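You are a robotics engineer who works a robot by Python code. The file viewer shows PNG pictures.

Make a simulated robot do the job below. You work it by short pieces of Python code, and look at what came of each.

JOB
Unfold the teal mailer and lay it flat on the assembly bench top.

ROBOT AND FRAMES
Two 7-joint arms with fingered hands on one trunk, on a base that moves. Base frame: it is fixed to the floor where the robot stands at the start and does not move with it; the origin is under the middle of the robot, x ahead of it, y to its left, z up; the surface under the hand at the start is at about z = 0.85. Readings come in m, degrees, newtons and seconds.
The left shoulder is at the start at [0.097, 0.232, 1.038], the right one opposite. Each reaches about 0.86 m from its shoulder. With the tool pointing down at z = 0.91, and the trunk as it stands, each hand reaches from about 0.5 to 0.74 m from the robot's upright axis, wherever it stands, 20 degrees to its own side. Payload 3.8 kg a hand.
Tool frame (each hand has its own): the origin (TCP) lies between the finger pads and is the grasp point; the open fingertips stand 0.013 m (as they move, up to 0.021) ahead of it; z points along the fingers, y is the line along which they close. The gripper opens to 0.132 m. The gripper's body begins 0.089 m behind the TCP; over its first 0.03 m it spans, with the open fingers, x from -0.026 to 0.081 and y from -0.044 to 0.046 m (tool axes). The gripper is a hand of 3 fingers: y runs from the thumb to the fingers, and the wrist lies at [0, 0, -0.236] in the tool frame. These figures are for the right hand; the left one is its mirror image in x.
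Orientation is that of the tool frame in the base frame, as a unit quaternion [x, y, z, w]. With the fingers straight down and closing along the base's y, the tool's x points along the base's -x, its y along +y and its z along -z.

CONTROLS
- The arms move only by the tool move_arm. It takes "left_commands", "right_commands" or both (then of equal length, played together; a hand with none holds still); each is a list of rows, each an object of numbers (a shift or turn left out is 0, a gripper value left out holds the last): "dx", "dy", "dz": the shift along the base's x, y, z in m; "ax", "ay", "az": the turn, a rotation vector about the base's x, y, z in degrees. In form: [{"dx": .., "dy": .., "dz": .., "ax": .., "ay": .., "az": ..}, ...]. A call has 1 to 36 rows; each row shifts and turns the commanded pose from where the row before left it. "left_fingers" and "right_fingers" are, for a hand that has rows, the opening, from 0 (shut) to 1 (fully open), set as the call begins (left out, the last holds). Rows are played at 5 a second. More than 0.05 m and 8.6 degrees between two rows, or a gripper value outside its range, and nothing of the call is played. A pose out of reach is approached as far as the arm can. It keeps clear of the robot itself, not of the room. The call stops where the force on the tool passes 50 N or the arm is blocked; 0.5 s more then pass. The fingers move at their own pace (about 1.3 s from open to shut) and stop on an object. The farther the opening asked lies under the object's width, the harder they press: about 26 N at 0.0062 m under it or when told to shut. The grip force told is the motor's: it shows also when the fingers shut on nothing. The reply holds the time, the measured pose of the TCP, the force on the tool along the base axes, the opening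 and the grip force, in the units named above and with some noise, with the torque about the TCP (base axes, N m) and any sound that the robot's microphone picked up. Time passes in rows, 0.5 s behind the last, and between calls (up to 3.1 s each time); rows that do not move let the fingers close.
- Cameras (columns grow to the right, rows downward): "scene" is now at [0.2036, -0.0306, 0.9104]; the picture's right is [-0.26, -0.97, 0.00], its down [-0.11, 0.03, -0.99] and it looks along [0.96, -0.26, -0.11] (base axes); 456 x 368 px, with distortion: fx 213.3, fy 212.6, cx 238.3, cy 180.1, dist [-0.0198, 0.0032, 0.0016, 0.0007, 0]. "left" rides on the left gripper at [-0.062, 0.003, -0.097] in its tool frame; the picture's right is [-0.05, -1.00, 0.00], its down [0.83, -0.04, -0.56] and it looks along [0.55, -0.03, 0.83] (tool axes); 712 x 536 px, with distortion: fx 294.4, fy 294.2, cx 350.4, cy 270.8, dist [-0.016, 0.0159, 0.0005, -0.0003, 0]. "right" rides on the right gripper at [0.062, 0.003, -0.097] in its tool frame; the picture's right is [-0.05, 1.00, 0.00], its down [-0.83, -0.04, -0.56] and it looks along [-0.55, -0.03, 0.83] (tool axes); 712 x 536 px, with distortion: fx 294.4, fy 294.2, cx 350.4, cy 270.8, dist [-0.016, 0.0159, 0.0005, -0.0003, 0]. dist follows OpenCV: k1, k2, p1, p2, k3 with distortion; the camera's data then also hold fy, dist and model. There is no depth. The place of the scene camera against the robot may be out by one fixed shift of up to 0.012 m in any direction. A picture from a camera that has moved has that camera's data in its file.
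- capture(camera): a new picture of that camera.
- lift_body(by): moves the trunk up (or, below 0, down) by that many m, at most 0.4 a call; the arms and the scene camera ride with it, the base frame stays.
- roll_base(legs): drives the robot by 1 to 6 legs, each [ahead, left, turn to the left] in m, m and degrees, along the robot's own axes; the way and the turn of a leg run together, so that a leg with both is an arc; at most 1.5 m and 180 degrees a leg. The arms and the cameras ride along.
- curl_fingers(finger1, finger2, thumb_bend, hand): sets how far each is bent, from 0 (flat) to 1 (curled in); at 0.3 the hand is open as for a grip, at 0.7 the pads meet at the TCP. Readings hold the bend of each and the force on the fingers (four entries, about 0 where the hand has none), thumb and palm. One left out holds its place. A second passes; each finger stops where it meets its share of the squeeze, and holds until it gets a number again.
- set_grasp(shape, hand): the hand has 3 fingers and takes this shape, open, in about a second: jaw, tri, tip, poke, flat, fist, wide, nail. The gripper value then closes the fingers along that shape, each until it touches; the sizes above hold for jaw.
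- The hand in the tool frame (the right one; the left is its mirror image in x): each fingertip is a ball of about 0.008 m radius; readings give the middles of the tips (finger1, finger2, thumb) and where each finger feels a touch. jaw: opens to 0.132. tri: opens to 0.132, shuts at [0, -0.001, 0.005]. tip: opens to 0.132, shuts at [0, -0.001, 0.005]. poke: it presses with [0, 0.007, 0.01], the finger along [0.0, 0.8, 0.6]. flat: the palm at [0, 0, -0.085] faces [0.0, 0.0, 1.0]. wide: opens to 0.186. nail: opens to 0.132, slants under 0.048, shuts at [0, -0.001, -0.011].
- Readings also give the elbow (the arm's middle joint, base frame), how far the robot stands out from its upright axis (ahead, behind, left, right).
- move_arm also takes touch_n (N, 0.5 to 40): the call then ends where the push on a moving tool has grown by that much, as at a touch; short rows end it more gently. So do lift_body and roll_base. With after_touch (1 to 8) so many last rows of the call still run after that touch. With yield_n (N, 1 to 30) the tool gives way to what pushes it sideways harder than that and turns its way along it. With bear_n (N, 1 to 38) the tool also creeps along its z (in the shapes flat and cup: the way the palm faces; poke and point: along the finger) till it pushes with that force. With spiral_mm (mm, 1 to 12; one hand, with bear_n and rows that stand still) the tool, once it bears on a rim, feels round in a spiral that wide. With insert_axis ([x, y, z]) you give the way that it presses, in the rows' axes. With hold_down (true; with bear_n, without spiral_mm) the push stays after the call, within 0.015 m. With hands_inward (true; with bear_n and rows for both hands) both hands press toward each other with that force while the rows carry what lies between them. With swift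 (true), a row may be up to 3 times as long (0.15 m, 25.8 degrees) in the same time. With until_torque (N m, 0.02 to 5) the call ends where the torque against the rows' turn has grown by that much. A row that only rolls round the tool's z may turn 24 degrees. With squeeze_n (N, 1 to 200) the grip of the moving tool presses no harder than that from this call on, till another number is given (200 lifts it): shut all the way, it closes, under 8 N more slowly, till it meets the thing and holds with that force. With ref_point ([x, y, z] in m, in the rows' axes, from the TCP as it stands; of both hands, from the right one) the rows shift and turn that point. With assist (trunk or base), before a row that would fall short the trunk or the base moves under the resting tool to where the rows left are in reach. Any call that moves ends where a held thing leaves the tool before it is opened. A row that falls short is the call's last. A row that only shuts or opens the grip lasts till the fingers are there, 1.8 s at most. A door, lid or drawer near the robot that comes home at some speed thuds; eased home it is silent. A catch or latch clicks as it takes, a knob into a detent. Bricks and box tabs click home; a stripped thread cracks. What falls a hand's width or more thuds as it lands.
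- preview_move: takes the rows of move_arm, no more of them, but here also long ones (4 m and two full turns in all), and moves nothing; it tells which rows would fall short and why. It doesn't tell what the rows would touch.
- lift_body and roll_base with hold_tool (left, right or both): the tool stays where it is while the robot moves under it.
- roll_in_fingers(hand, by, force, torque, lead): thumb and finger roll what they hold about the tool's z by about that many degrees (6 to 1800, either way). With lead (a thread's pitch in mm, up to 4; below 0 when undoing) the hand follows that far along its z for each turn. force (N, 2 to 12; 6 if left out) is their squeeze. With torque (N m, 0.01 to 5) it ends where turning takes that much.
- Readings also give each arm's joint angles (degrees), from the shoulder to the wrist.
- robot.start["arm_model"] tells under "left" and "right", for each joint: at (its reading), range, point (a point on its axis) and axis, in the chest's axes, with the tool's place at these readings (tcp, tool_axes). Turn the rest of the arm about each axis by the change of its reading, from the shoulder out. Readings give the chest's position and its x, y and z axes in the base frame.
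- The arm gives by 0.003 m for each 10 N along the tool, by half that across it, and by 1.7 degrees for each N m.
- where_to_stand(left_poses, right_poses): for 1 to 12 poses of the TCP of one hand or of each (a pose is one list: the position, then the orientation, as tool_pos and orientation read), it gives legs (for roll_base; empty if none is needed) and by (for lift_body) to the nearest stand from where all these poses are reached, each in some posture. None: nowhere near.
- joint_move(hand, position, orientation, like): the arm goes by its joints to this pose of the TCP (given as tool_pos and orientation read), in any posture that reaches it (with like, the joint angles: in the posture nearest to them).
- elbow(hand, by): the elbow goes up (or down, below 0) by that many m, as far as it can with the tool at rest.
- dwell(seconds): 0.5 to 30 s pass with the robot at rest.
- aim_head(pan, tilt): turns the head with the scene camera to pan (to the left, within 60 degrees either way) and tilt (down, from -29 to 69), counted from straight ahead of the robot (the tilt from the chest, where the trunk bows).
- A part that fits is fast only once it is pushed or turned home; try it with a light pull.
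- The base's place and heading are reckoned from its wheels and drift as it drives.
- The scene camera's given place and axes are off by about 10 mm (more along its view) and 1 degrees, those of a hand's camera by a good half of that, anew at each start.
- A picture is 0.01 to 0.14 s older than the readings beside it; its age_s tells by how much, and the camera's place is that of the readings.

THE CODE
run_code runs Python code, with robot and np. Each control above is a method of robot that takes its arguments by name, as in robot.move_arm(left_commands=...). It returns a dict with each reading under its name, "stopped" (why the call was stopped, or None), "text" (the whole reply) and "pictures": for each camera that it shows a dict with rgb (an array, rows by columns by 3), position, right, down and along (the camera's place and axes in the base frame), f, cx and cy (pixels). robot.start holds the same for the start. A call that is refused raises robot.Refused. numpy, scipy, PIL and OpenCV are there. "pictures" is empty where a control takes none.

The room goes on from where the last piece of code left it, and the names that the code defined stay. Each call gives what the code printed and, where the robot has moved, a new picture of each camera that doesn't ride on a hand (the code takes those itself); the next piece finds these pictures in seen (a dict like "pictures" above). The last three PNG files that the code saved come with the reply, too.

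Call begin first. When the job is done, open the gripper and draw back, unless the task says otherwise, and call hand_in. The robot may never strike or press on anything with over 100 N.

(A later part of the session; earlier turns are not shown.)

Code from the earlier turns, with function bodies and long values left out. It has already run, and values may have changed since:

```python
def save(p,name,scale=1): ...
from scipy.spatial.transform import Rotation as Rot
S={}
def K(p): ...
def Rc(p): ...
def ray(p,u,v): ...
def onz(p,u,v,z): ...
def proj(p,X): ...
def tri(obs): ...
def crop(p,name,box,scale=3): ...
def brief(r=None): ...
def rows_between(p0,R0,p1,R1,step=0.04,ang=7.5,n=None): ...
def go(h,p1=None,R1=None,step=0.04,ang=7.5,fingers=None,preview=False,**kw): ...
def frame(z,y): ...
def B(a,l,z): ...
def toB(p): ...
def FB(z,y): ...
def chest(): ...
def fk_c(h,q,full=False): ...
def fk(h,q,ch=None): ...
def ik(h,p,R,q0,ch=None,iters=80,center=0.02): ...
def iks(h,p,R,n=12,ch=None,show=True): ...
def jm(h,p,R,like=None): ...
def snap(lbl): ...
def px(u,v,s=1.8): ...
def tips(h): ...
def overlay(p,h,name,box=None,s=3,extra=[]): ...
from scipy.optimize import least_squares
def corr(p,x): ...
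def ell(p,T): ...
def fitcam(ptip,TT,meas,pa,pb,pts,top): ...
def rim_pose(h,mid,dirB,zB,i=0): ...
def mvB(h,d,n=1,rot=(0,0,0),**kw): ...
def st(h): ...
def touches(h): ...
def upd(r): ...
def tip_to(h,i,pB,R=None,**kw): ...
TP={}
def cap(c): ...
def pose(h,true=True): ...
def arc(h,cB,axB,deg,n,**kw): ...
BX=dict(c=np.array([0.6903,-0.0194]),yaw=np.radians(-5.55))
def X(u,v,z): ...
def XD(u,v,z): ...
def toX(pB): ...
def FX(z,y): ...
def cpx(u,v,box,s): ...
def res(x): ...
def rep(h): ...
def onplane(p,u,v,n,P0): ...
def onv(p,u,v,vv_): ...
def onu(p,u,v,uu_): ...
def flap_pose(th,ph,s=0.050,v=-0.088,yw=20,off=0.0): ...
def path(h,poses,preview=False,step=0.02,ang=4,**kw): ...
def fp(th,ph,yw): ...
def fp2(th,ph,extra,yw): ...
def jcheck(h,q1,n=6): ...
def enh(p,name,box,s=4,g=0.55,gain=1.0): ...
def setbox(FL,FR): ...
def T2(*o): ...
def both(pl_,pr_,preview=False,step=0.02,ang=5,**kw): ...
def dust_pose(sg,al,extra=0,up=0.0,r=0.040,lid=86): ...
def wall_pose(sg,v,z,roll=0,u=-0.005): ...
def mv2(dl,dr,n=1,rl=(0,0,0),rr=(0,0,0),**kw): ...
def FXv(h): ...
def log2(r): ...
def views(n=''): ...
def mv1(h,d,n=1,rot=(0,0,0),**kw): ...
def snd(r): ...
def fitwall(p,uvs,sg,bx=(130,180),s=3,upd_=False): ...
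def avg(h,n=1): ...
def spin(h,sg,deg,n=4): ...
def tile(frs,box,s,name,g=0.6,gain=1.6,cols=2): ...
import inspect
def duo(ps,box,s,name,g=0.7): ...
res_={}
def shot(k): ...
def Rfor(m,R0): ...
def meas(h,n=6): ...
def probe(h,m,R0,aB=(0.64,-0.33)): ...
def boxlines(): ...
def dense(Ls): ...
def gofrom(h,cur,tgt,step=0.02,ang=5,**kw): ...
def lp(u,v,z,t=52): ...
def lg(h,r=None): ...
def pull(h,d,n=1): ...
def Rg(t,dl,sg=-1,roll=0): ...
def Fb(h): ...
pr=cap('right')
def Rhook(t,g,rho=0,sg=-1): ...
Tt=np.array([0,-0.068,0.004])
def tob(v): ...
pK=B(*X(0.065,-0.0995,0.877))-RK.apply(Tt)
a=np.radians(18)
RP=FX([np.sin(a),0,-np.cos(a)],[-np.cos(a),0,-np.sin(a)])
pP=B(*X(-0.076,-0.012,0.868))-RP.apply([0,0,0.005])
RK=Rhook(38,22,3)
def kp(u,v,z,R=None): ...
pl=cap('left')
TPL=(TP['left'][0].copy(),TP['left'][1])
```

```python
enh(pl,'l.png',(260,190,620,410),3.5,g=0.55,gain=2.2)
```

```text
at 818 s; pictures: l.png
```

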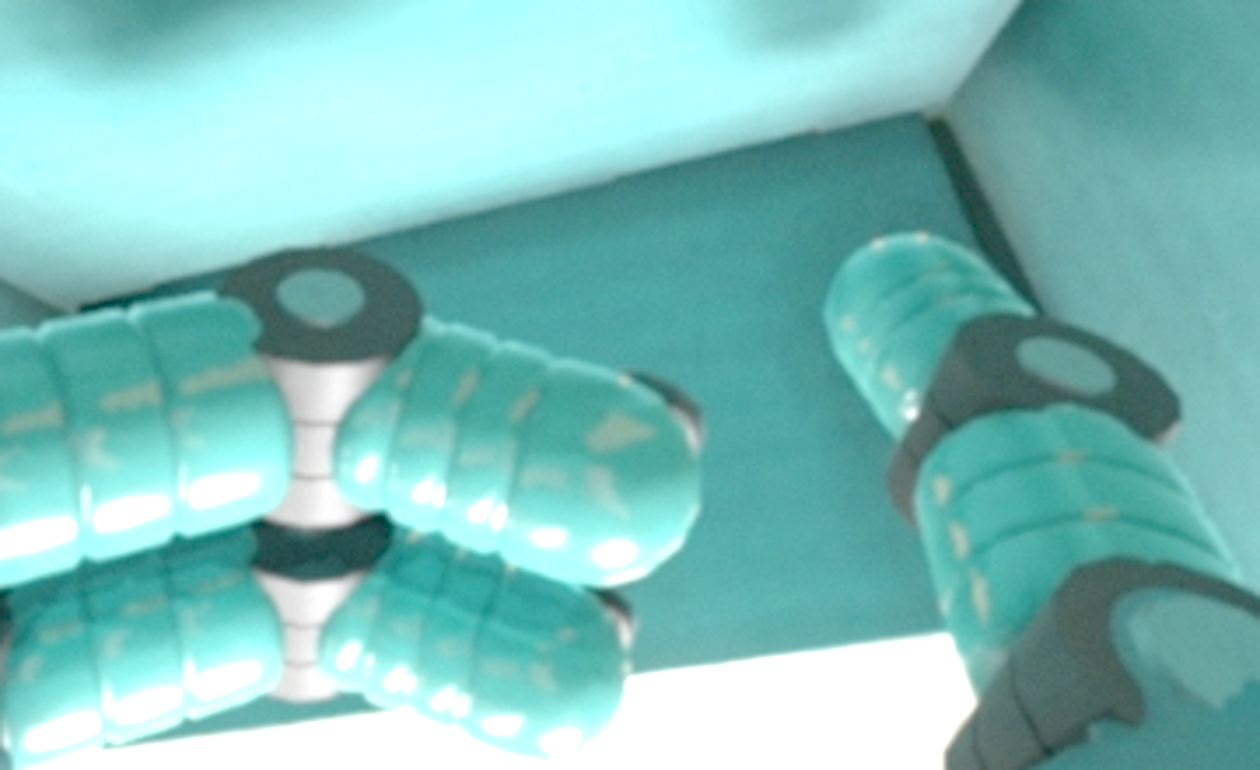

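```python
def fitwall2(p,sg,pts,lines,bx,s,upd_=True):
    # pts: {name:uv}; lines: [(nameA,nameB,uv)]
    def C(x,n):
        u0,v0,yw,z0=x;e=(1 if n[1]=='b' else -1)*0.06975
        return proj(p,B(*X(u0+e,v0+yw*e,z0+(0.072 if n[0]=='t' else 0))))[0]
    def f(x):
        r=[]
        for n,uv in pts.items(): r+=list(C(x,n)-cpx(*uv,bx,s))
        for a,b,uv in lines:
            A,Bb=C(x,a),C(x,b);d=(Bb-A)/np.linalg.norm(Bb-A);e=np.array(cpx(*uv,bx,s))-A;r.append(d[0]*e[1]-d[1]*e[0])
        r.append((x[3]-0.8532)/0.002);return np.array(r)
    o=least_squares(f,[0,sg*0.1075,0,0.853],x_scale=0.001);print('u0,v0,slope,z0',o.x,np.round(o.fun,1))
    if upd_:
        m=X(o.x[0],o.x[1],0);BX['yaw']+=np.arctan(o.x[2]);BX['c']=(m+XD(0,-sg*0.1075,0))[:2];print(BX['c'],np.degrees(BX['yaw']))
fitwall2(pl,-1,{'bb':(920,113),'bf':(80,305)},[('bb','tb',(972,238)),('tf','tb',(946,632)),('tf','tb',(110,748))],(260,190),3.5)
RK=Rhook(38,22,3)
gofrom('left',TPL,kp(0.058,-0.088,0.878));rep('left')
def rp(u,v,z,tilt=12):
    old=S['right_fingertips'];S['right_fingertips']=[[0.012,0.054,0.007],[-0.012,0.054,0.007],[0,-0.055,0.006]]
    a=np.radians(tilt);o=rim_pose('right',X(u,v,z),XD(0,1,0),XD(np.sin(a),0,-np.cos(a)),i=1);S['right_fingertips']=old;return o
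upd(robot.move_arm(right_commands=[{}]*2,right_fingers=0.7))
seq=[rp(-0.11,-0.14,1.0),rp(-0.11,-0.08,0.93),rp(-0.105,-0.005,0.88),rp(-0.092,-0.005,0.868)]
path('right',seq,preview=True)
for a in seq: print(np.round(ik('right',*a,S['right_joint angles'])[0]),np.round(toB(a[0]+a[1].apply([0,0,-0.236])),3))
print(toB(seen['scene']['position']))
```

```text
u0,v0,slope,z0 [ 0.0025 -0.1088 -0.0375  0.8545] [ 0.6 -0.1 -0.4  0.9 -0.2  1.6 -0.9  0.7]
[ 0.7208 -0.0665] -6.241623492605145
left None [ 0.2  0.  -0.2]
  tips [[0.0199, -0.0435, 0.8921], [0.0122, -0.0614, 0.9063], [0.0596, -0.0913, 0.8778]] touch []
17 every row is in reach
[103.  77. -84. 137. -90.  77. 171.] [ 0.54  -0.19   1.236]
[  63.   49.  -48.  132. -113.  107.  171.] [ 0.547 -0.13   1.166]
[  58.   31.  -51.  121. -128.  112.  171.] [ 0.56  -0.056  1.116]
[  60.   33.  -54.  118. -127.  107.  171.] [ 0.573 -0.058  1.104]
[ 0.4558 -0.0103  1.0577]
at 820 s; pictures: scene
```

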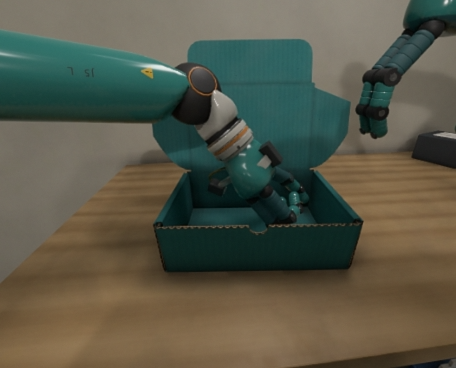

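```python
path('right',seq,touch_n=4)
rep('right');lg('right')
pr=cap('right');save(pr,'r.png',1.6)
```

```text
err [ 0.0005  0.0003 -0.001 ] aerr 0.3 [60.3, 32.7, -53.8, 117.2, -127.5, 106.8, 171.0]
right stop None B [ 0.624  -0.0598  0.8722] F [-0.4 -0.4  1.1] ff [0.0, 0.1, 0.0, 0.1, 0.0, 0.0] w 0.0906 {}
  tips [[-0.1156, 0.048, 0.8638], [-0.0919, 0.0508, 0.8677], [-0.0917, -0.061, 0.8685]] touch []
r F [ 0.2 -0.1 -0.2] ff [0.0, 0.1, 0.0, 0.1, 0.0, 0.0] w 0.0906 tc-T(box mm) [None, None, None]
at 834 s; pictures: scene, r.png
```

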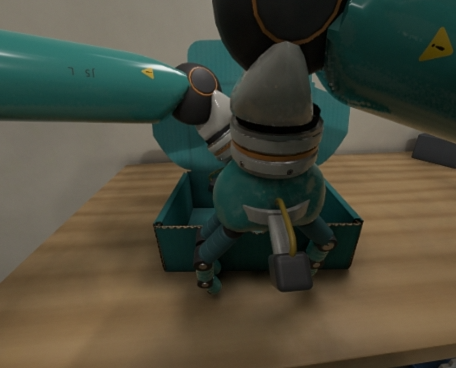

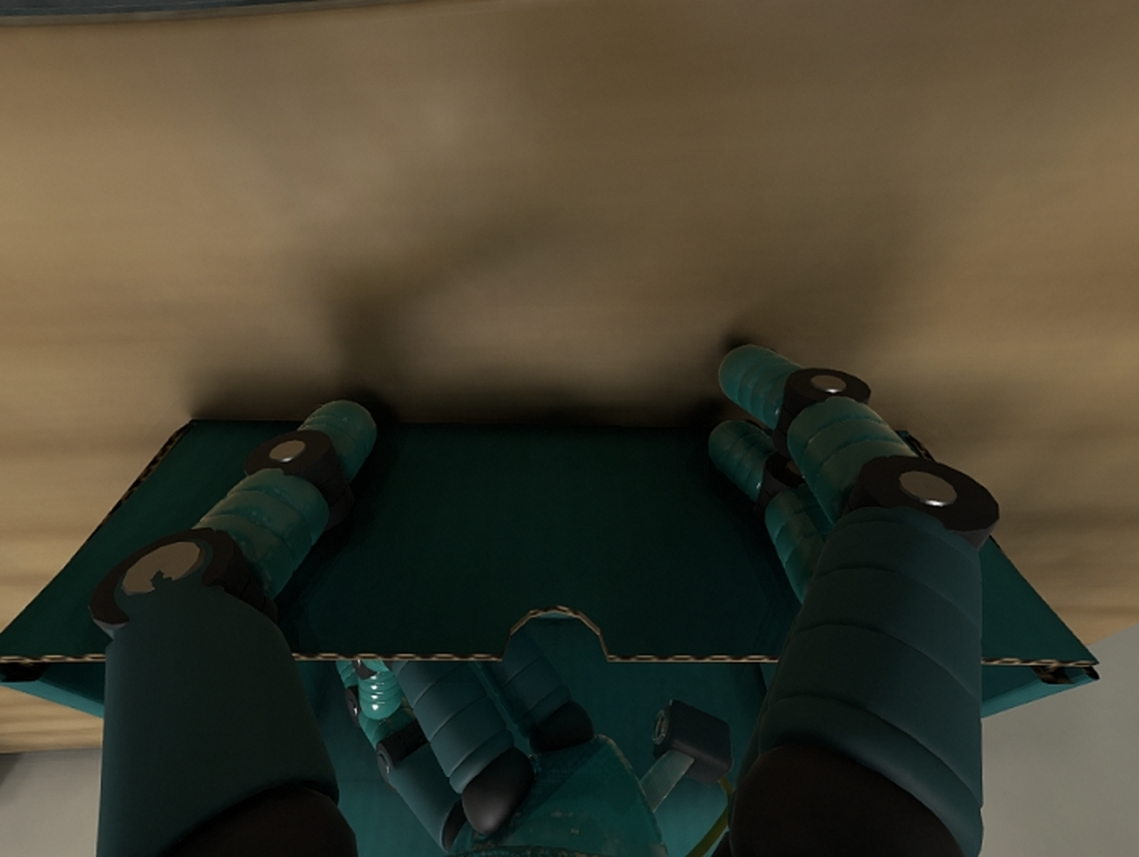

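```python
r=mv1('right',(0.004,0,0));lg('right')
r=mv1('left',(0.004,-0.003,0));lg('left')
for k in range(4):
    r=mv1('left',(0.0012,0,0));lg('left')
rep('left')
pl=cap('left');enh(pl,'l.png',(400,190,620,350),5,g=0.55,gain=2.2)
```

```text
r F [ 0.  -0.3  0.1] ff [0.0, 0.3, 0.1, 0.0, 0.0, 0.0] w 0.0908 tc-T(box mm) [None, None, None]  
l F [ 0.2 -0.   0.1] ff [0.1, 0.1, 0.0, 0.1, 0.0, 0.1] w 0.048 tc-T(box mm) [None, None, None]  
l F [-0.2 -0.2  0. ] ff [0.0, 0.1, 0.0, 0.1, 0.1, 0.0] w 0.048 tc-T(box mm) [None, None, None]  
l F [ 0.4 -0.1 -0.1] ff [0.0, 0.1, 0.1, 0.0, 0.1, 0.1] w 0.048 tc-T(box mm) [None, None, None]  
l F [ 0.5  0.2 -0.2] ff [0.1, 0.0, 0.0, 0.0, 0.3, 0.0] w 0.0474 tc-T(box mm) [None, None, None]  
l F [0.  0.  0.3] ff [0.1, 0.0, 0.1, 0.2, 0.0, 0.0] w 0.0477 tc-T(box mm) [None, None, None]  
  tips [[0.0275, -0.046, 0.892], [0.0199, -0.0638, 0.9061], [0.0672, -0.0933, 0.8771]] touch []
at 838 s; pictures: scene, l.png
```

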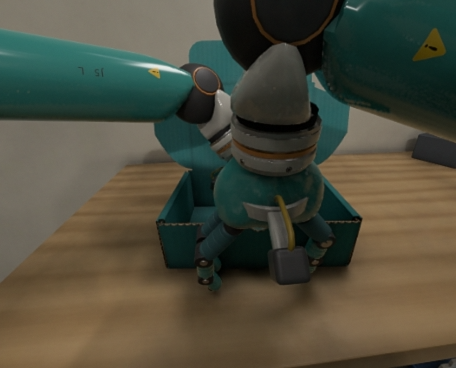

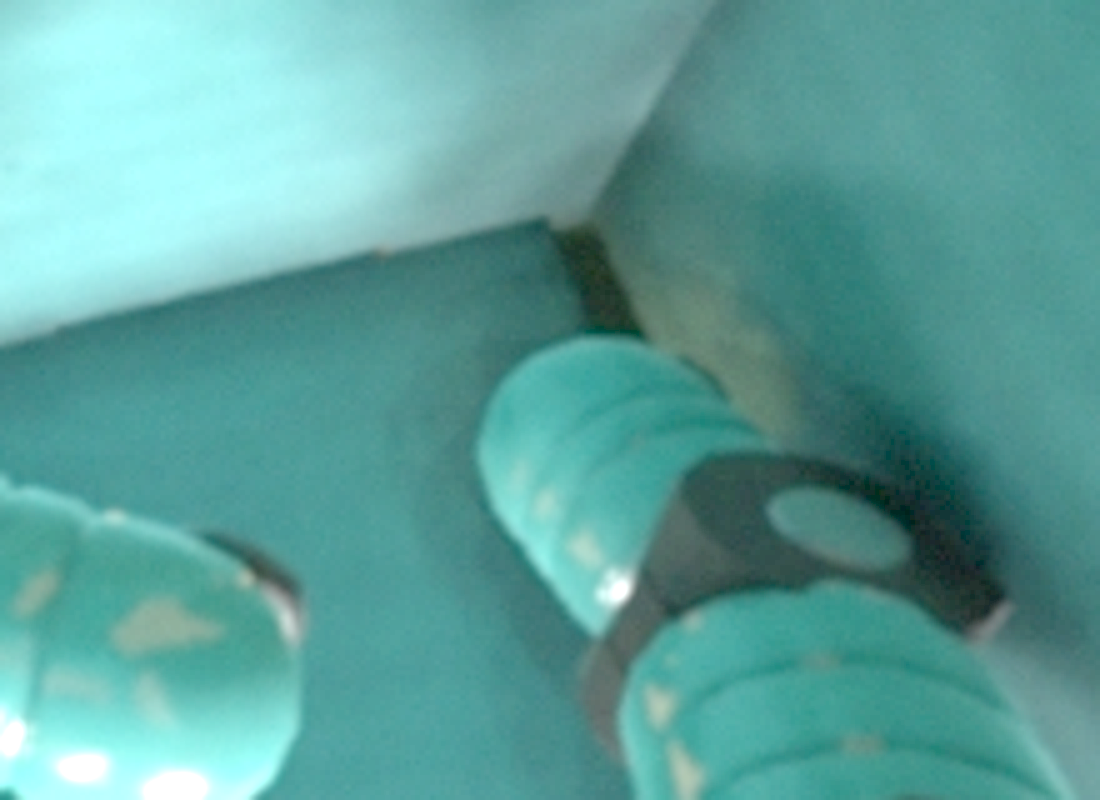

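```python
fr=[pl]
for k in range(5):
    r=mv1('left',(0.0004,-0.0016,0));lg('left');fr.append(cap('left'))
rep('left')
tile(fr,(460,200,580,300),3.6,'l.png',g=0.55,gain=2.2,cols=3)
for k in range(12):
    r=mv1('left',(-0.0015,-0.0003,0));lg('left')
    if FXv('left')[0]>3:break
rep('left');lg('right');rep('right')
pl=cap('left');enh(pl,'m.png',(400,190,620,350),4,g=0.55,gain=2.2)
```

```text
l F [-0.3 -0.1  0. ] ff [0.0, 0.1, 0.0, 0.0, 0.0, 0.0] w 0.0483 tc-T(box mm) [None, None, None]  
l F [-0.  -0.1  0.2] ff [0.0, 0.1, 0.0, 0.0, 0.1, 0.1] w 0.0475 tc-T(box mm) [None, None, None]  
l F [-0.1  0.1  0.4] ff [0.1, 0.0, 0.0, 0.0, 0.0, 0.0] w 0.0459 tc-T(box mm) [None, None, None]  
l F [0.2 0.3 0.1] ff [0.0, 0.0, 0.0, 0.0, 0.1, 0.0] w 0.0484 tc-T(box mm) [None, None, None]  
l F [-0.1 -0.1  0.2] ff [0.0, 0.0, 0.0, 0.0, 0.1, 0.0] w 0.0473 tc-T(box mm) [None, None, None]  
  tips [[0.0314, -0.054, 0.8919], [0.0237, -0.0718, 0.906], [0.0704, -0.1011, 0.8773]] touch []
l F [ 0.4 -0.1 -0.2] ff [0.0, 0.1, 0.0, 0.0, 0.1, 0.0] w 0.0473 tc-T(box mm) [None, None, None]  
l F [-0.2 -0.1  0.4] ff [0.0, 0.1, 0.0, 0.0, 0.0, 0.0] w 0.047 tc-T(box mm) [None, None, None]  
l F [-0.4 -0.2 -0.6] ff [0.0, 0.0, 0.0, 0.0, 0.0, 0.0] w 0.0474 tc-T(box mm) [None, None, None]  
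l F [ 0.  -0.1  0. ] ff [0.0, 0.1, 0.0, 0.0, 0.4, 0.0] w 0.0474 tc-T(box mm) [None, None, [3.9, -11.4, -2.5]]  
l F [-0.1 -0.   0.3] ff [0.0, 0.0, 0.0, 0.0, 0.0, 0.0] w 0.0474 tc-T(box mm) [None, None, None]  
l F [ 0.3  0.4 -0.1] ff [0.0, 0.0, 0.1, 0.0, 0.0, 0.0] w 0.048 tc-T(box mm) [None, None, None]  
l F [-0.1 -0.5 -0.1] ff [0.1, 0.0, 0.0, 0.0, 0.1, 0.0] w 0.0483 tc-T(box mm) [None, None, None]  
l F [-0.1  0.2  0.2] ff [0.0, 0.0, 0.1, 0.0, 0.0, 0.0] w 0.0483 tc-T(box mm) [None, None, None]  
l F [ 0.2 -0.4  0.5] ff [0.0, 0.0, 0.1, 0.1, 0.1, 0.0] w 0.0479 tc-T(box mm) [None, None, None]  
l F [ 0.  -0.2  0. ] ff [0.0, 0.0, 0.0, 0.0, 0.0, 0.0] w 0.0479 tc-T(box mm) [None, None, None]  
l F [-0.  -0.1  0.3] ff [0.0, 0.0, 0.0, 0.0, 0.1, 0.0] w 0.0473 tc-T(box mm) [None, None, None]  
l F [-0.  -0.1 -0.3] ff [0.0, 0.0, 0.1, 0.1, 0.0, 0.0] w 0.0478 tc-T(box mm) [None, None, None]  
  tips [[0.0148, -0.0568, 0.8927], [0.0071, -0.0746, 0.9068], [0.0529, -0.1038, 0.8782]] touch []
r F [-0.4 -0.5 -0.1] ff [0.1, 0.0, 0.0, 0.0, 0.1, 0.0] w 0.0908 tc-T(box mm) [None, None, None]  
  tips [[-0.1117, 0.049, 0.8635], [-0.0875, 0.0512, 0.8686], [-0.0878, -0.0601, 0.8682]] touch []
at 852 s; pictures: scene, l.png, m.png
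```

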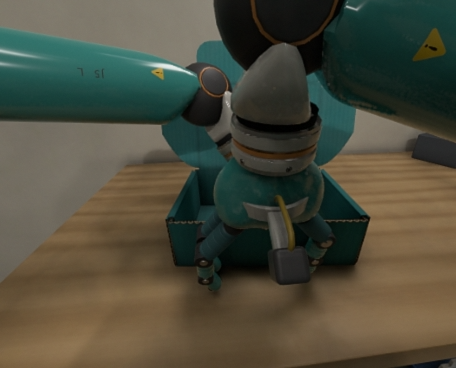

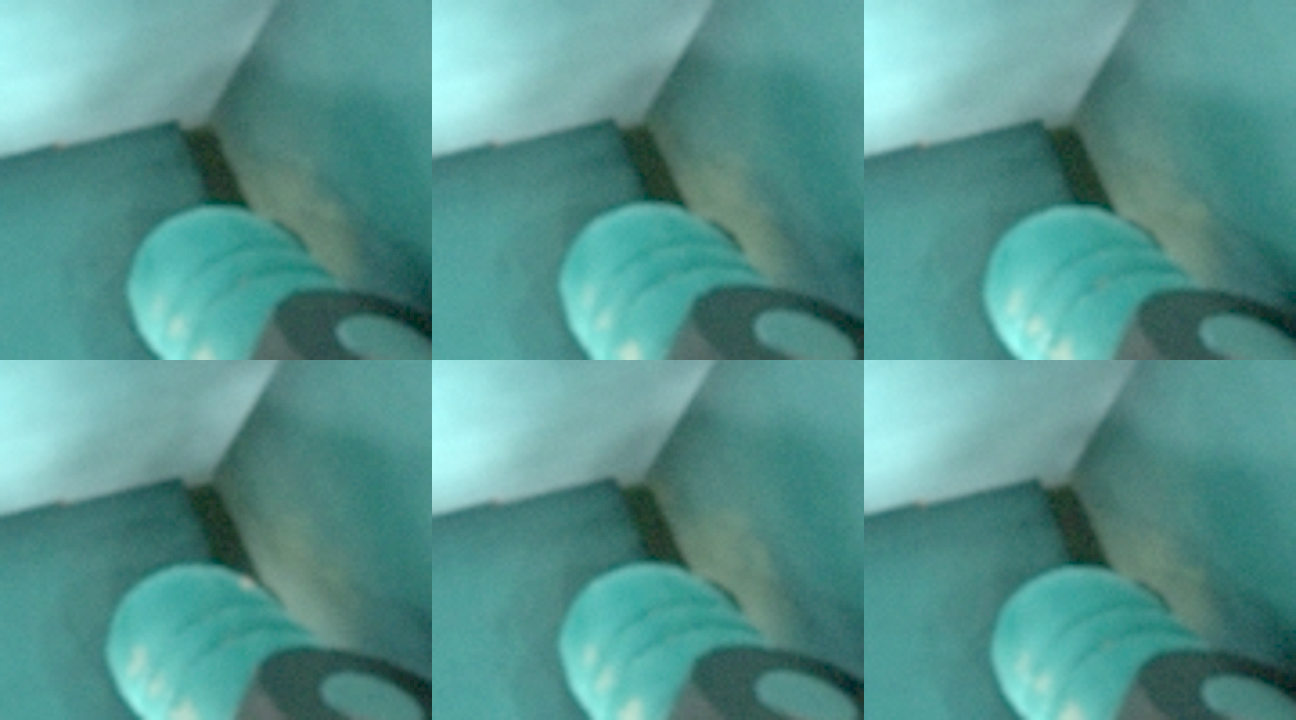

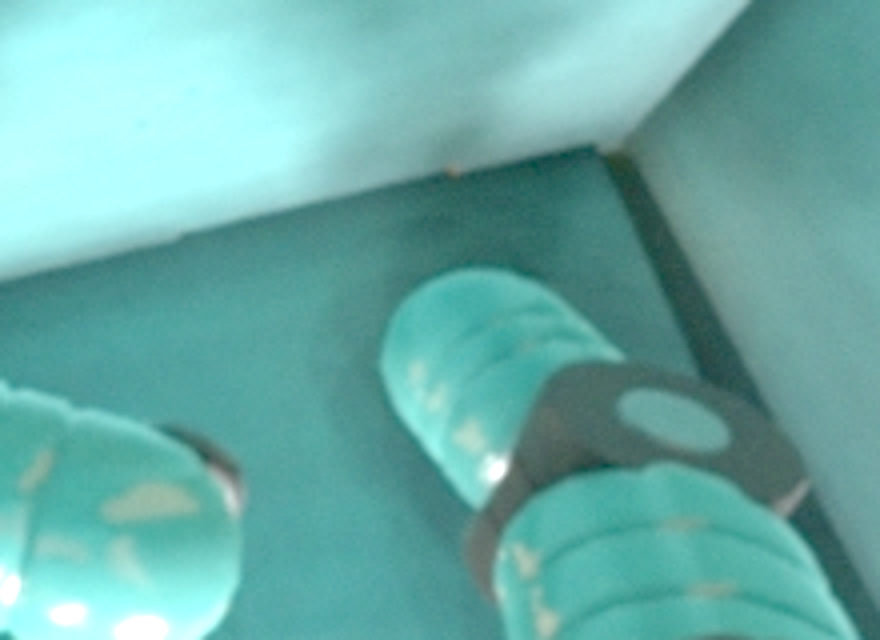

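```python
def toolpose(p,h):
    # tool pose from a calibrated picture
    Rcam=np.array([p['right'],p['down'],p['along']])
    return p
p0=fr[0]
c=toX(toB(onz(p0,*cpx(549,217,(400,190),5),0.8535)));c2=toX(toB(onz(p0,*cpx(598,222,(400,190),5),0.8535)))
e=toX(toB(onv(p0,*cpx(586,330,(400,190),5),c[1]))) if False else None
print('wall corner',c,'back wall corner',c2)
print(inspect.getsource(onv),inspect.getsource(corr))
print('cam',toX(toB(p0['position'])),'cam now',toX(toB(pl['position'])),'thumb now',toX(toB(TP['left'][0]+TP['left'][1].apply(S['left_fingertips'][2]))))
print(toX(toB(onz(pl,*cpx(596,145,(400,190),4),0.8535))),toX(toB(onz(pl,*cpx(5,280,(400,190),4),0.8535))))
```

```text
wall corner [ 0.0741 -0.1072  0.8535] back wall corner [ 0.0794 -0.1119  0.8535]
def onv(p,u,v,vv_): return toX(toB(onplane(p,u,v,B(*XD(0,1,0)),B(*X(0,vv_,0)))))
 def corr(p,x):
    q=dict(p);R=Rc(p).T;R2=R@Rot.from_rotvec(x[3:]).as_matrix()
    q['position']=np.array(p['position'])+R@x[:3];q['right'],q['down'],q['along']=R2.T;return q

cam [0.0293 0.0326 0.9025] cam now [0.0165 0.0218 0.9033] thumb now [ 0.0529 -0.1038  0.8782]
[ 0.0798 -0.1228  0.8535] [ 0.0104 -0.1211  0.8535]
at 852 s; pictures: none, as the robot has not moved
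```

```python
r=mv1('left',(0.0,0.004,0.03),n=2);lg('left');print(S['left_fingertips'],S['left_bend'])
pl=cap('left');TPL=(TP['left'][0].copy(),TP['left'][1]);enh(pl,'l.png',(260,150,620,370),3.5,g=0.55,gain=2.0)
pr=cap('right');enh(pr,'r.png',(0,220,712,470),1.8,g=0.55,gain=1.6)
```

```text
l F [-0.3  0.4  0.4] ff [0.0, 0.0, 0.0, 0.0, 0.0, 0.0] w 0.0477 tc-T(box mm) [None, None, None]  
[[-0.0122, -0.0207, -0.0349], [0.0118, -0.0214, -0.0347], [0.0004, -0.0677, 0.0039]] [0.95, 0.95, 0.32]
at 853 s; pictures: scene, l.png, r.png
```

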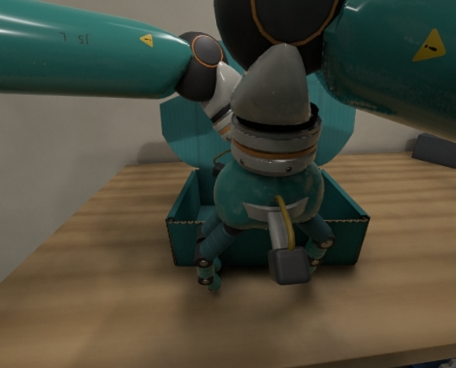

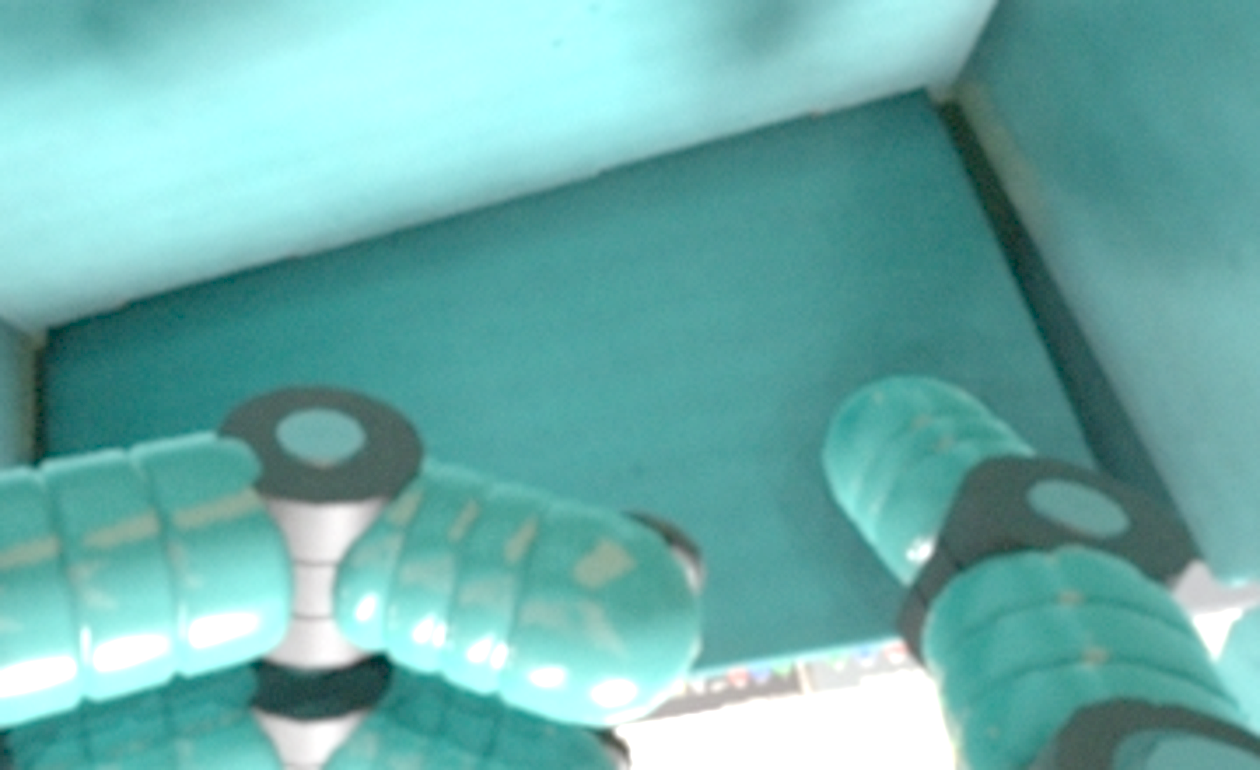

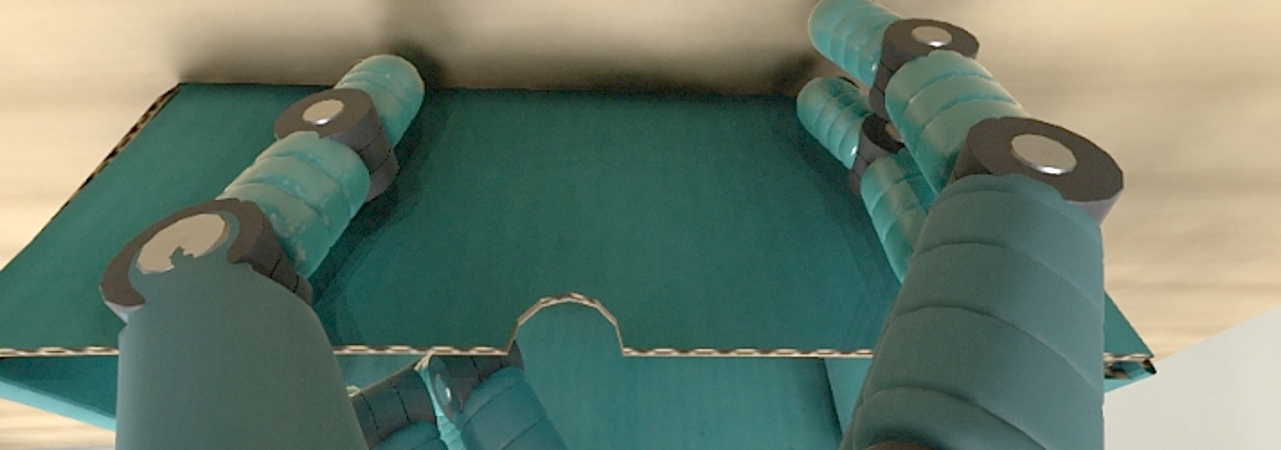

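```python
fitwall2(pl,-1,{'bb':(924,87),'bf':(48,331)},[('bb','tb',(1098,468)),('bf','tf',(46,450)),('tf','tb',(880,641)),('tf','tb',(700,668))],(260,150),3.5)
print('thumb',toX(toB(TPL[0]+TPL[1].apply(S['left_fingertips'][2]))))
rep('right')
print([np.round(toX(toB(onz(pr,*cpx(u,v,(0,220),1.8),z))),4) for u,v,z in[(180,84,0.850),(790,98,0.850),(5,352,0.922),(1150,357,0.922)]])
```

```text
u0,v0,slope,z0 [ 0.0075 -0.1181  0.0043  0.8534] [ 2.  -0.6 -1.6  0.4 -1.7  1.4  0.8 -0.4  0.1]
[ 0.7267 -0.0777] -5.9965589507100425
thumb [ 0.0443 -0.0904  0.9062]
  tips [[-0.1185, 0.0599, 0.8633], [-0.0943, 0.062, 0.8684], [-0.0951, -0.0492, 0.8679]] touch []
[array([-0.073 , -0.1227,  0.85  ]), array([-0.0791,  0.0592,  0.85  ]), array([-0.0667, -0.1178,  0.922 ]), array([-0.083 ,  0.1178,  0.922 ])]
at 853 s; pictures: none, as the robot has not moved
```

```python
RK=Rhook(40,22,1)
gofrom('left',TPL,kp(0.068,-0.092,0.908));lg('left');rep('left')
r=mv1('right',(0.006,-0.010,0));lg('right')
pl=cap('left');enh(pl,'l.png',(400,130,620,350),4,g=0.55,gain=2.0)
```

```text
left None [-0.1  0.1 -0.2]
l F [-0.1  0.1 -0.2] ff [0.0, 0.0, 0.0, 0.0, 0.2, 0.0] w 0.0474 tc-T(box mm) [None, None, None]  
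  tips [[0.0263, -0.0448, 0.9226], [0.0182, -0.0622, 0.9371], [0.0647, -0.0923, 0.9108]] touch []
r F [0.  0.2 0. ] ff [0.0, 0.3, 0.0, 0.1, 0.0, 0.0] w 0.0909 tc-T(box mm) [None, None, None]
at 854 s; pictures: scene, l.png
```

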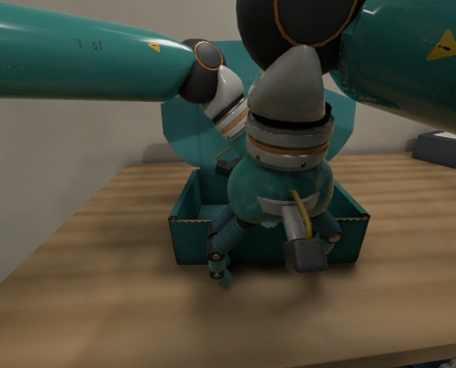

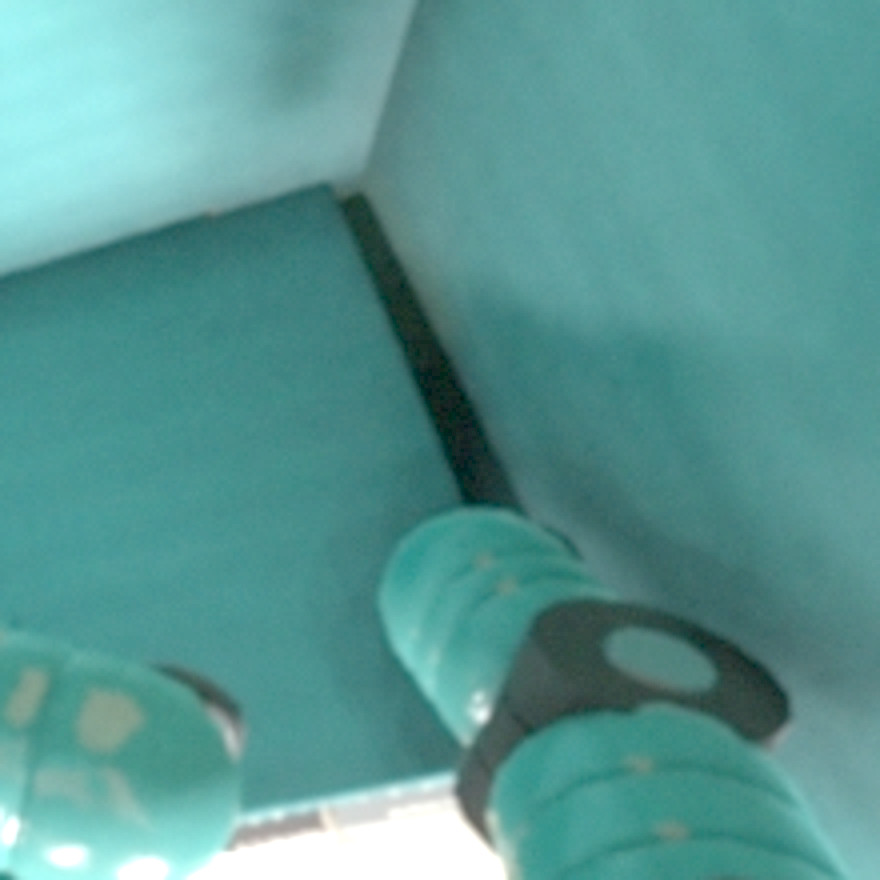

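```python
def edgeoff(p,tp,uv0,uv1,bx,s,T=None,sg=-1):
    T=np.array(S['left_fingertips'][2]) if T is None else T
    b=toX(toB(tp[0]+tp[1].apply(T)))
    c=toX(toB(onz(p,*cpx(*uv0,bx,s),0.8534)))
    e=onv(p,*cpx(*uv1,bx,s),c[1]);e2=onv(p,*cpx(*uv1,bx,s),b[1]+sg*0.008)
    print('ball',b,'corner',c,'edge',e,'| if pad touches: end-ball du %.1f mm'%((e2[0]-b[0])*1000), 'dv %.1f'%((c[1]-b[1])*1000),'du %.1f'%((e[0]-b[0])*1000))
edgeoff(pl,TP['left'],(330,184),(465,500),(400,130),4)
fr=[pl]
for k in range(5):
    r=mv1('left',(0.0006,-0.002,0));lg('left');fr.append(cap('left'))
tile(fr,(450,160,570,300),3.2,'l.png',g=0.55,gain=2.2,cols=3)
```

```text
ball [ 0.0649 -0.092   0.9107] corner [ 0.0729 -0.1101  0.8534] edge [ 0.0744 -0.1101  0.8973] | if pad touches: end-ball du 6.2 mm dv -18.1 du 9.5
l F [-0.2 -0.2  0.1] ff [0.1, 0.0, 0.0, 0.0, 0.0, 0.1] w 0.0477 tc-T(box mm) [None, None, None]  
l F [ 0.1  0.1 -0.2] ff [0.1, 0.1, 0.0, 0.0, 0.0, 0.1] w 0.0477 tc-T(box mm) [None, None, None]  
l F [-0.   0.1  0.3] ff [0.0, 0.1, 0.0, 0.1, 0.2, 0.0] w 0.0475 tc-T(box mm) [None, None, None]  
l F [ 0.1 -0.1  0.1] ff [0.0, 0.0, 0.1, 0.0, 0.0, 0.0] w 0.0466 tc-T(box mm) [None, None, None]  
l F [-0.4 -0.2  0.3] ff [0.0, 0.0, 0.0, 0.0, 0.1, 0.0] w 0.048 tc-T(box mm) [None, None, None]
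at 858 s; pictures: scene, l.png
```

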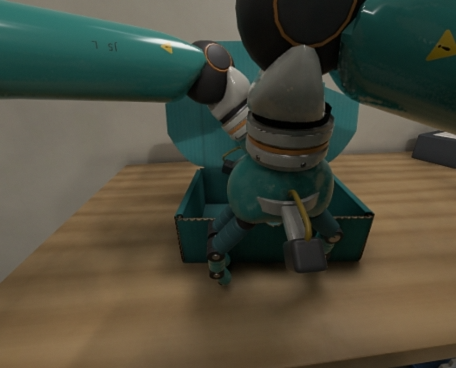

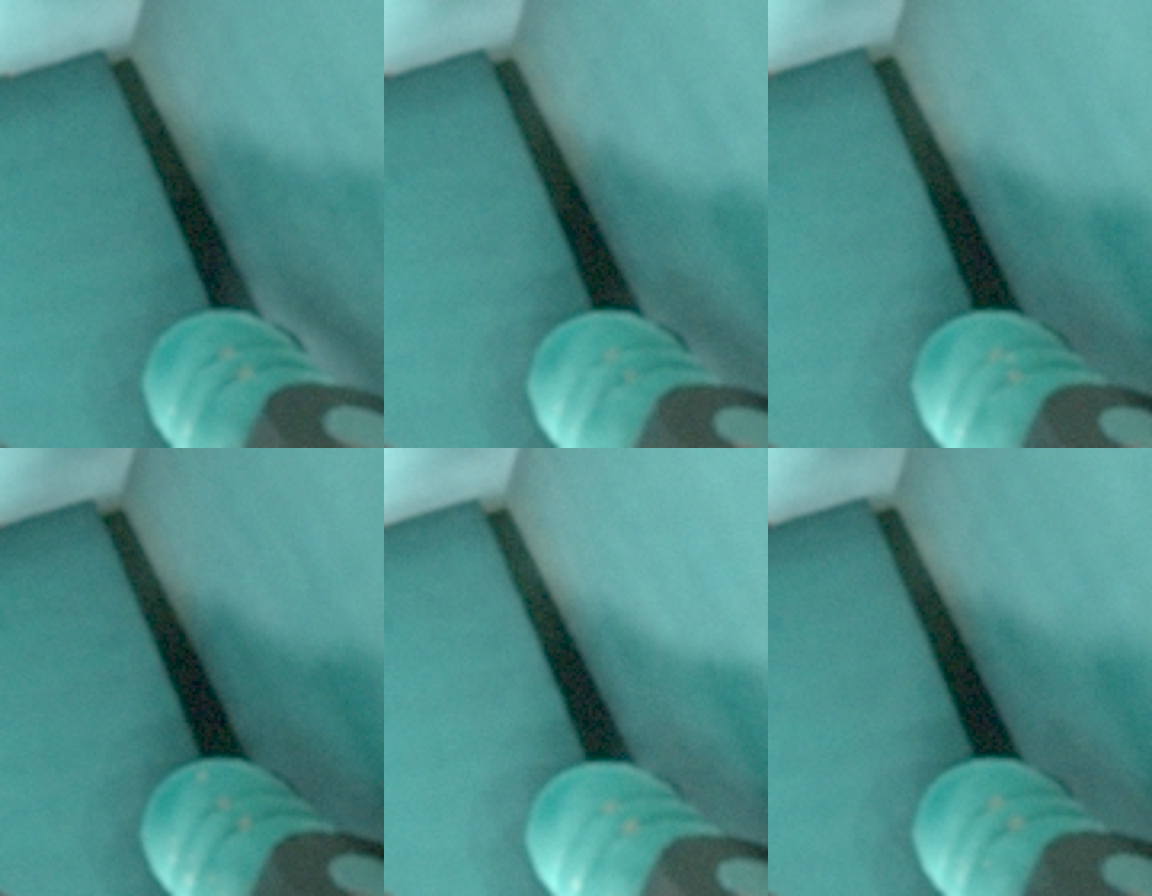

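```python
fr=[cap('left')]
r=mv1('left',(0,0.003,0));fr.append(cap('left'))
r=mv1('left',(0.0045,0,0));lg('left');fr.append(cap('left'))
for k in range(3):
    r=mv1('left',(0,-0.0025,0));lg('left');fr.append(cap('left'))
tile(fr,(450,160,570,300),3.2,'l.png',g=0.55,gain=2.2,cols=3)
```

```text
l F [-0.1  0.2 -0.1] ff [0.0, 0.0, 0.0, 0.0, 0.1, 0.0] w 0.0477 tc-T(box mm) [None, None, None]  
l F [ 0.1  0.1 -0.1] ff [0.1, 0.0, 0.1, 0.0, 0.0, 0.1] w 0.0471 tc-T(box mm) [None, None, None]  
l F [-0.1 -0.  -0.3] ff [0.1, 0.1, 0.0, 0.0, 0.1, 0.1] w 0.047 tc-T(box mm) [None, None, None]  
l F [-0.2  0.3 -0. ] ff [0.0, 0.1, 0.1, 0.0, 0.4, 0.1] w 0.0478 tc-T(box mm) [None, None, [4.1, -11.4, -1.9]]
at 863 s; pictures: scene, l.png
```

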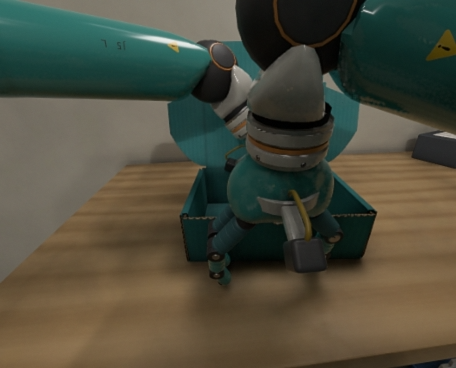

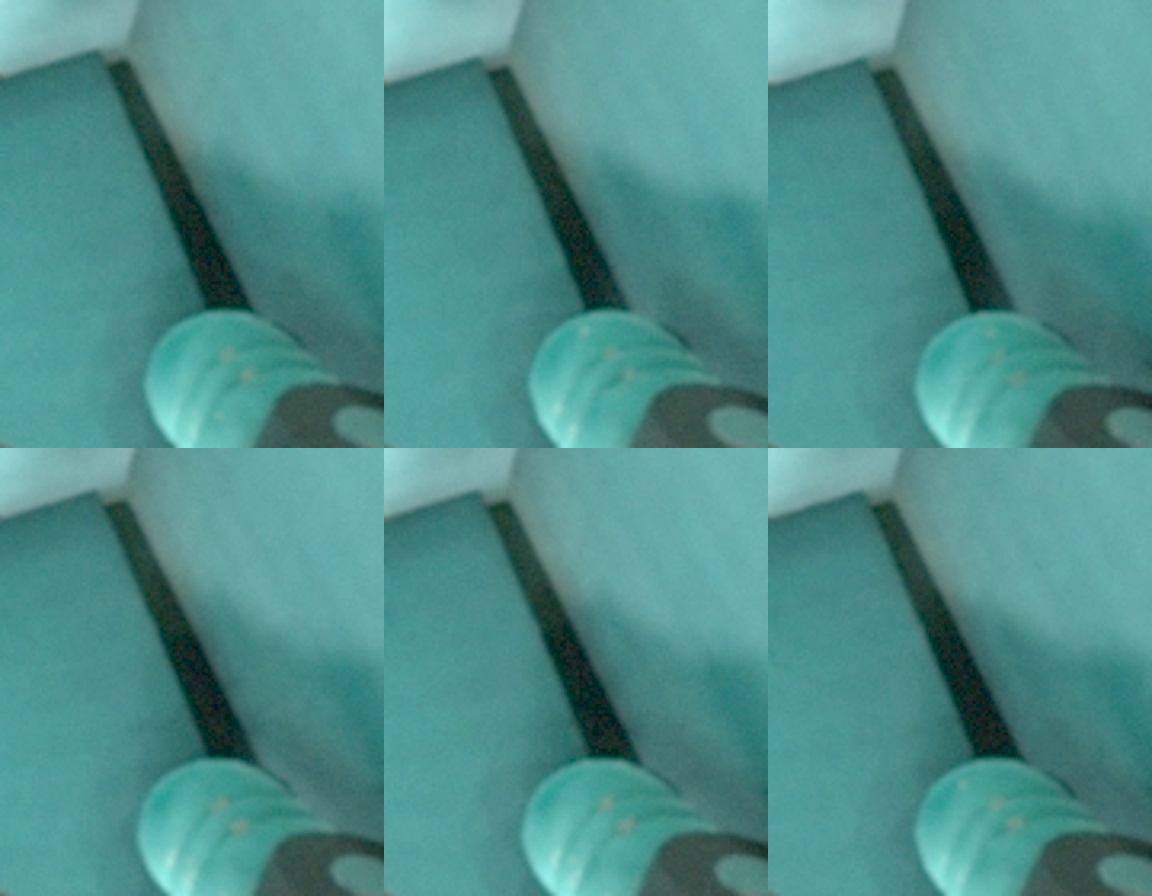

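```python
r=mv1('left',(-0.006,0.005,0))
pl=cap('left');TPL=(TP['left'][0].copy(),TP['left'][1]);enh(pl,'l.png',(260,150,620,370),3.5,g=0.55,gain=2.0)
r=mv1('right',(-0.01,-0.03,0.09),n=4);lg('right')
a=np.radians(30);RP=FX([np.sin(a),0,-np.cos(a)],[-np.cos(a),0,-np.sin(a)])
def pp_(u,v,z): return B(*X(u,v,z))-RP.apply([0,0,0.005]),RP
seq=[pp_(-0.085,-0.04,0.97),pp_(-0.075,-0.02,0.95)]
path('right',seq,preview=True)
for a_ in seq+[pp_(-0.07,-0.02,0.90)]: print(np.round(ik('right',*a_,S['right_joint angles'])[0]),np.round(toB(a_[0]+a_[1].apply([0,0,-0.236])),3))
```

```text
r F [-0.3 -0.6  0.2] ff [0.0, 0.0, 0.1, 0.1, 0.0, 0.0] w 0.0909 tc-T(box mm) [None, None, None]  
24 every row is in reach
[ 105.   55.  -92.  135. -117.   82.  114.] [ 0.518 -0.096  1.179]
[ 103.   50.  -93.  131. -119.   81.  114.] [ 0.53  -0.077  1.159]
[  95.   47.  -94.  128. -128.   81.  115.] [ 0.535 -0.078  1.109]
at 865 s; pictures: scene, l.png
```

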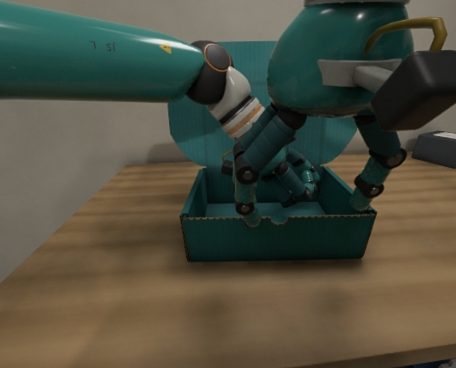

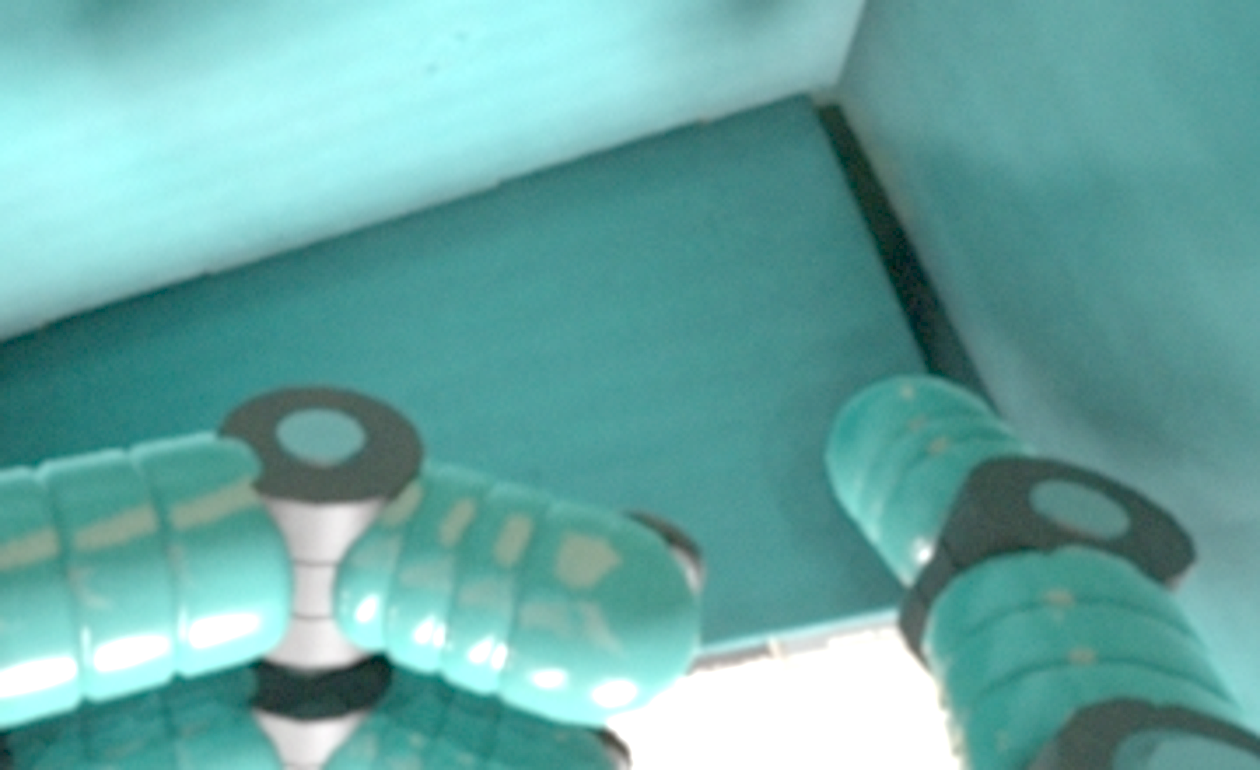

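```python
fitwall2(pl,-1,{'bb':(806,93)},[('bb','tb',(930,372)),('bf','bb',(45,324)),('tf','tb',(880,614)),('tf','tb',(705,645))],(260,150),3.5)
a=np.radians(30);RP=FX([np.sin(a),0,-np.cos(a)],[-np.cos(a),0,-np.sin(a)])
upd(robot.move_arm(right_commands=[{}]*2,right_fingers=0.2))
path('right',[pp_(-0.095,-0.03,0.97),pp_(-0.088,-0.012,0.945)],touch_n=4)
rep('right');pr=cap('right');overlay(pr,'right','r.png',s=1.6)
```

```text
u0,v0,slope,z0 [ 0.0108 -0.1178  0.003   0.8546] [ 1.9 -0.7 -1.9  0.   0.7 -0.6  0.7]
[ 0.736  -0.0891] -5.825583109837253
  err [ 0.0023 -0.0018 -0.002 ] aerr 0.3 [84.9, 48.7, -75.1, 130.4, -125.1, 94.5, 104.9]
right stop None B [ 0.6496 -0.0938  0.9478] F [0.  0.2 0. ] ff [0.1, 0.1, 0.0, 0.0, 0.1, 0.0] w 0.0262 {}
  tips [[-0.105, -0.025, 0.932], [-0.1032, -0.0013, 0.9327], [-0.0668, -0.013, 0.9539]] touch []
at 874 s; pictures: scene, r.png
```

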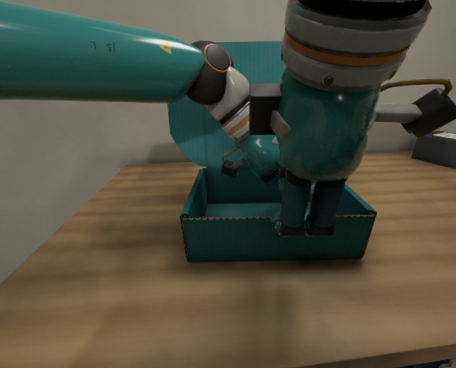

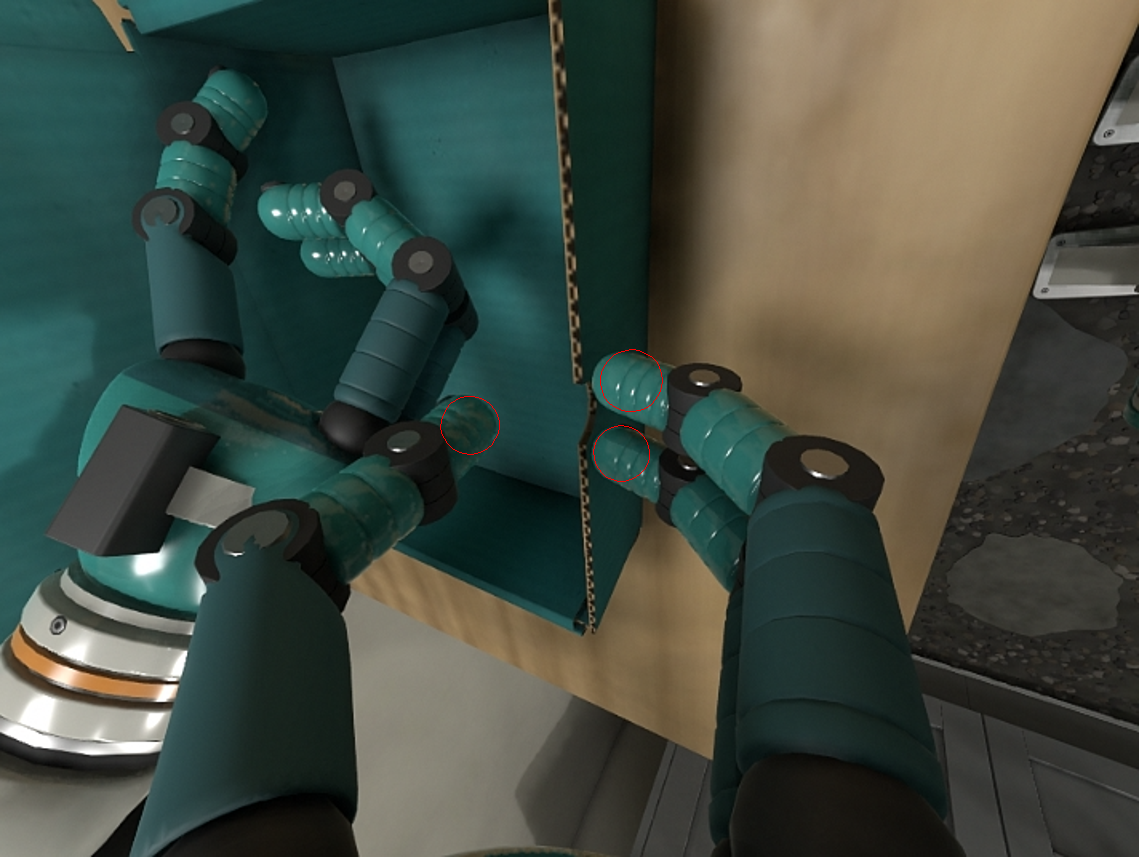

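```python
pl=cap('left');pL,RL_=TP['left']
def intool(p,uv,x):
    P=onplane(p,*uv,RL_.apply([1,0,0]),pL+RL_.apply([x,0,0]));return np.round(RL_.inv().apply(P-pL)*1000,1)
for nm,uv,x in[('ball',(236,100),0),('dip',(183,123),0.011),('pip',(160,210),0.013),('base',(200,358),0.0)]: print(nm,intool(pr,px(*uv,1.6),x))
print('own cam: ball',intool(pl,cpx(897,445,(260,150),3.5),0),'dip',intool(pl,cpx(1078,508,(260,150),3.5),-0.011))
print(S['left_fingertips'],S['left_bend'])
p_=res_[('jaw',0.885)][0]
overlay(pl,'left','l.png',s=1.6)
```

```text
ball [ -0.  -74.5   4.9]
dip [ 11.  -73.7 -17. ]
pip [ 13.  -61.6 -49.1]
base [  0.  -36.2 -87.5]
own cam: ball [  0.  -68.5   4.5] dip [-11.  -68.8 -20.8]
[[-0.0122, -0.0207, -0.0349], [0.0118, -0.0214, -0.0347], [-0.0001, -0.0687, 0.0041]] [0.95, 0.95, 0.32]
at 874 s; pictures: l.png
```

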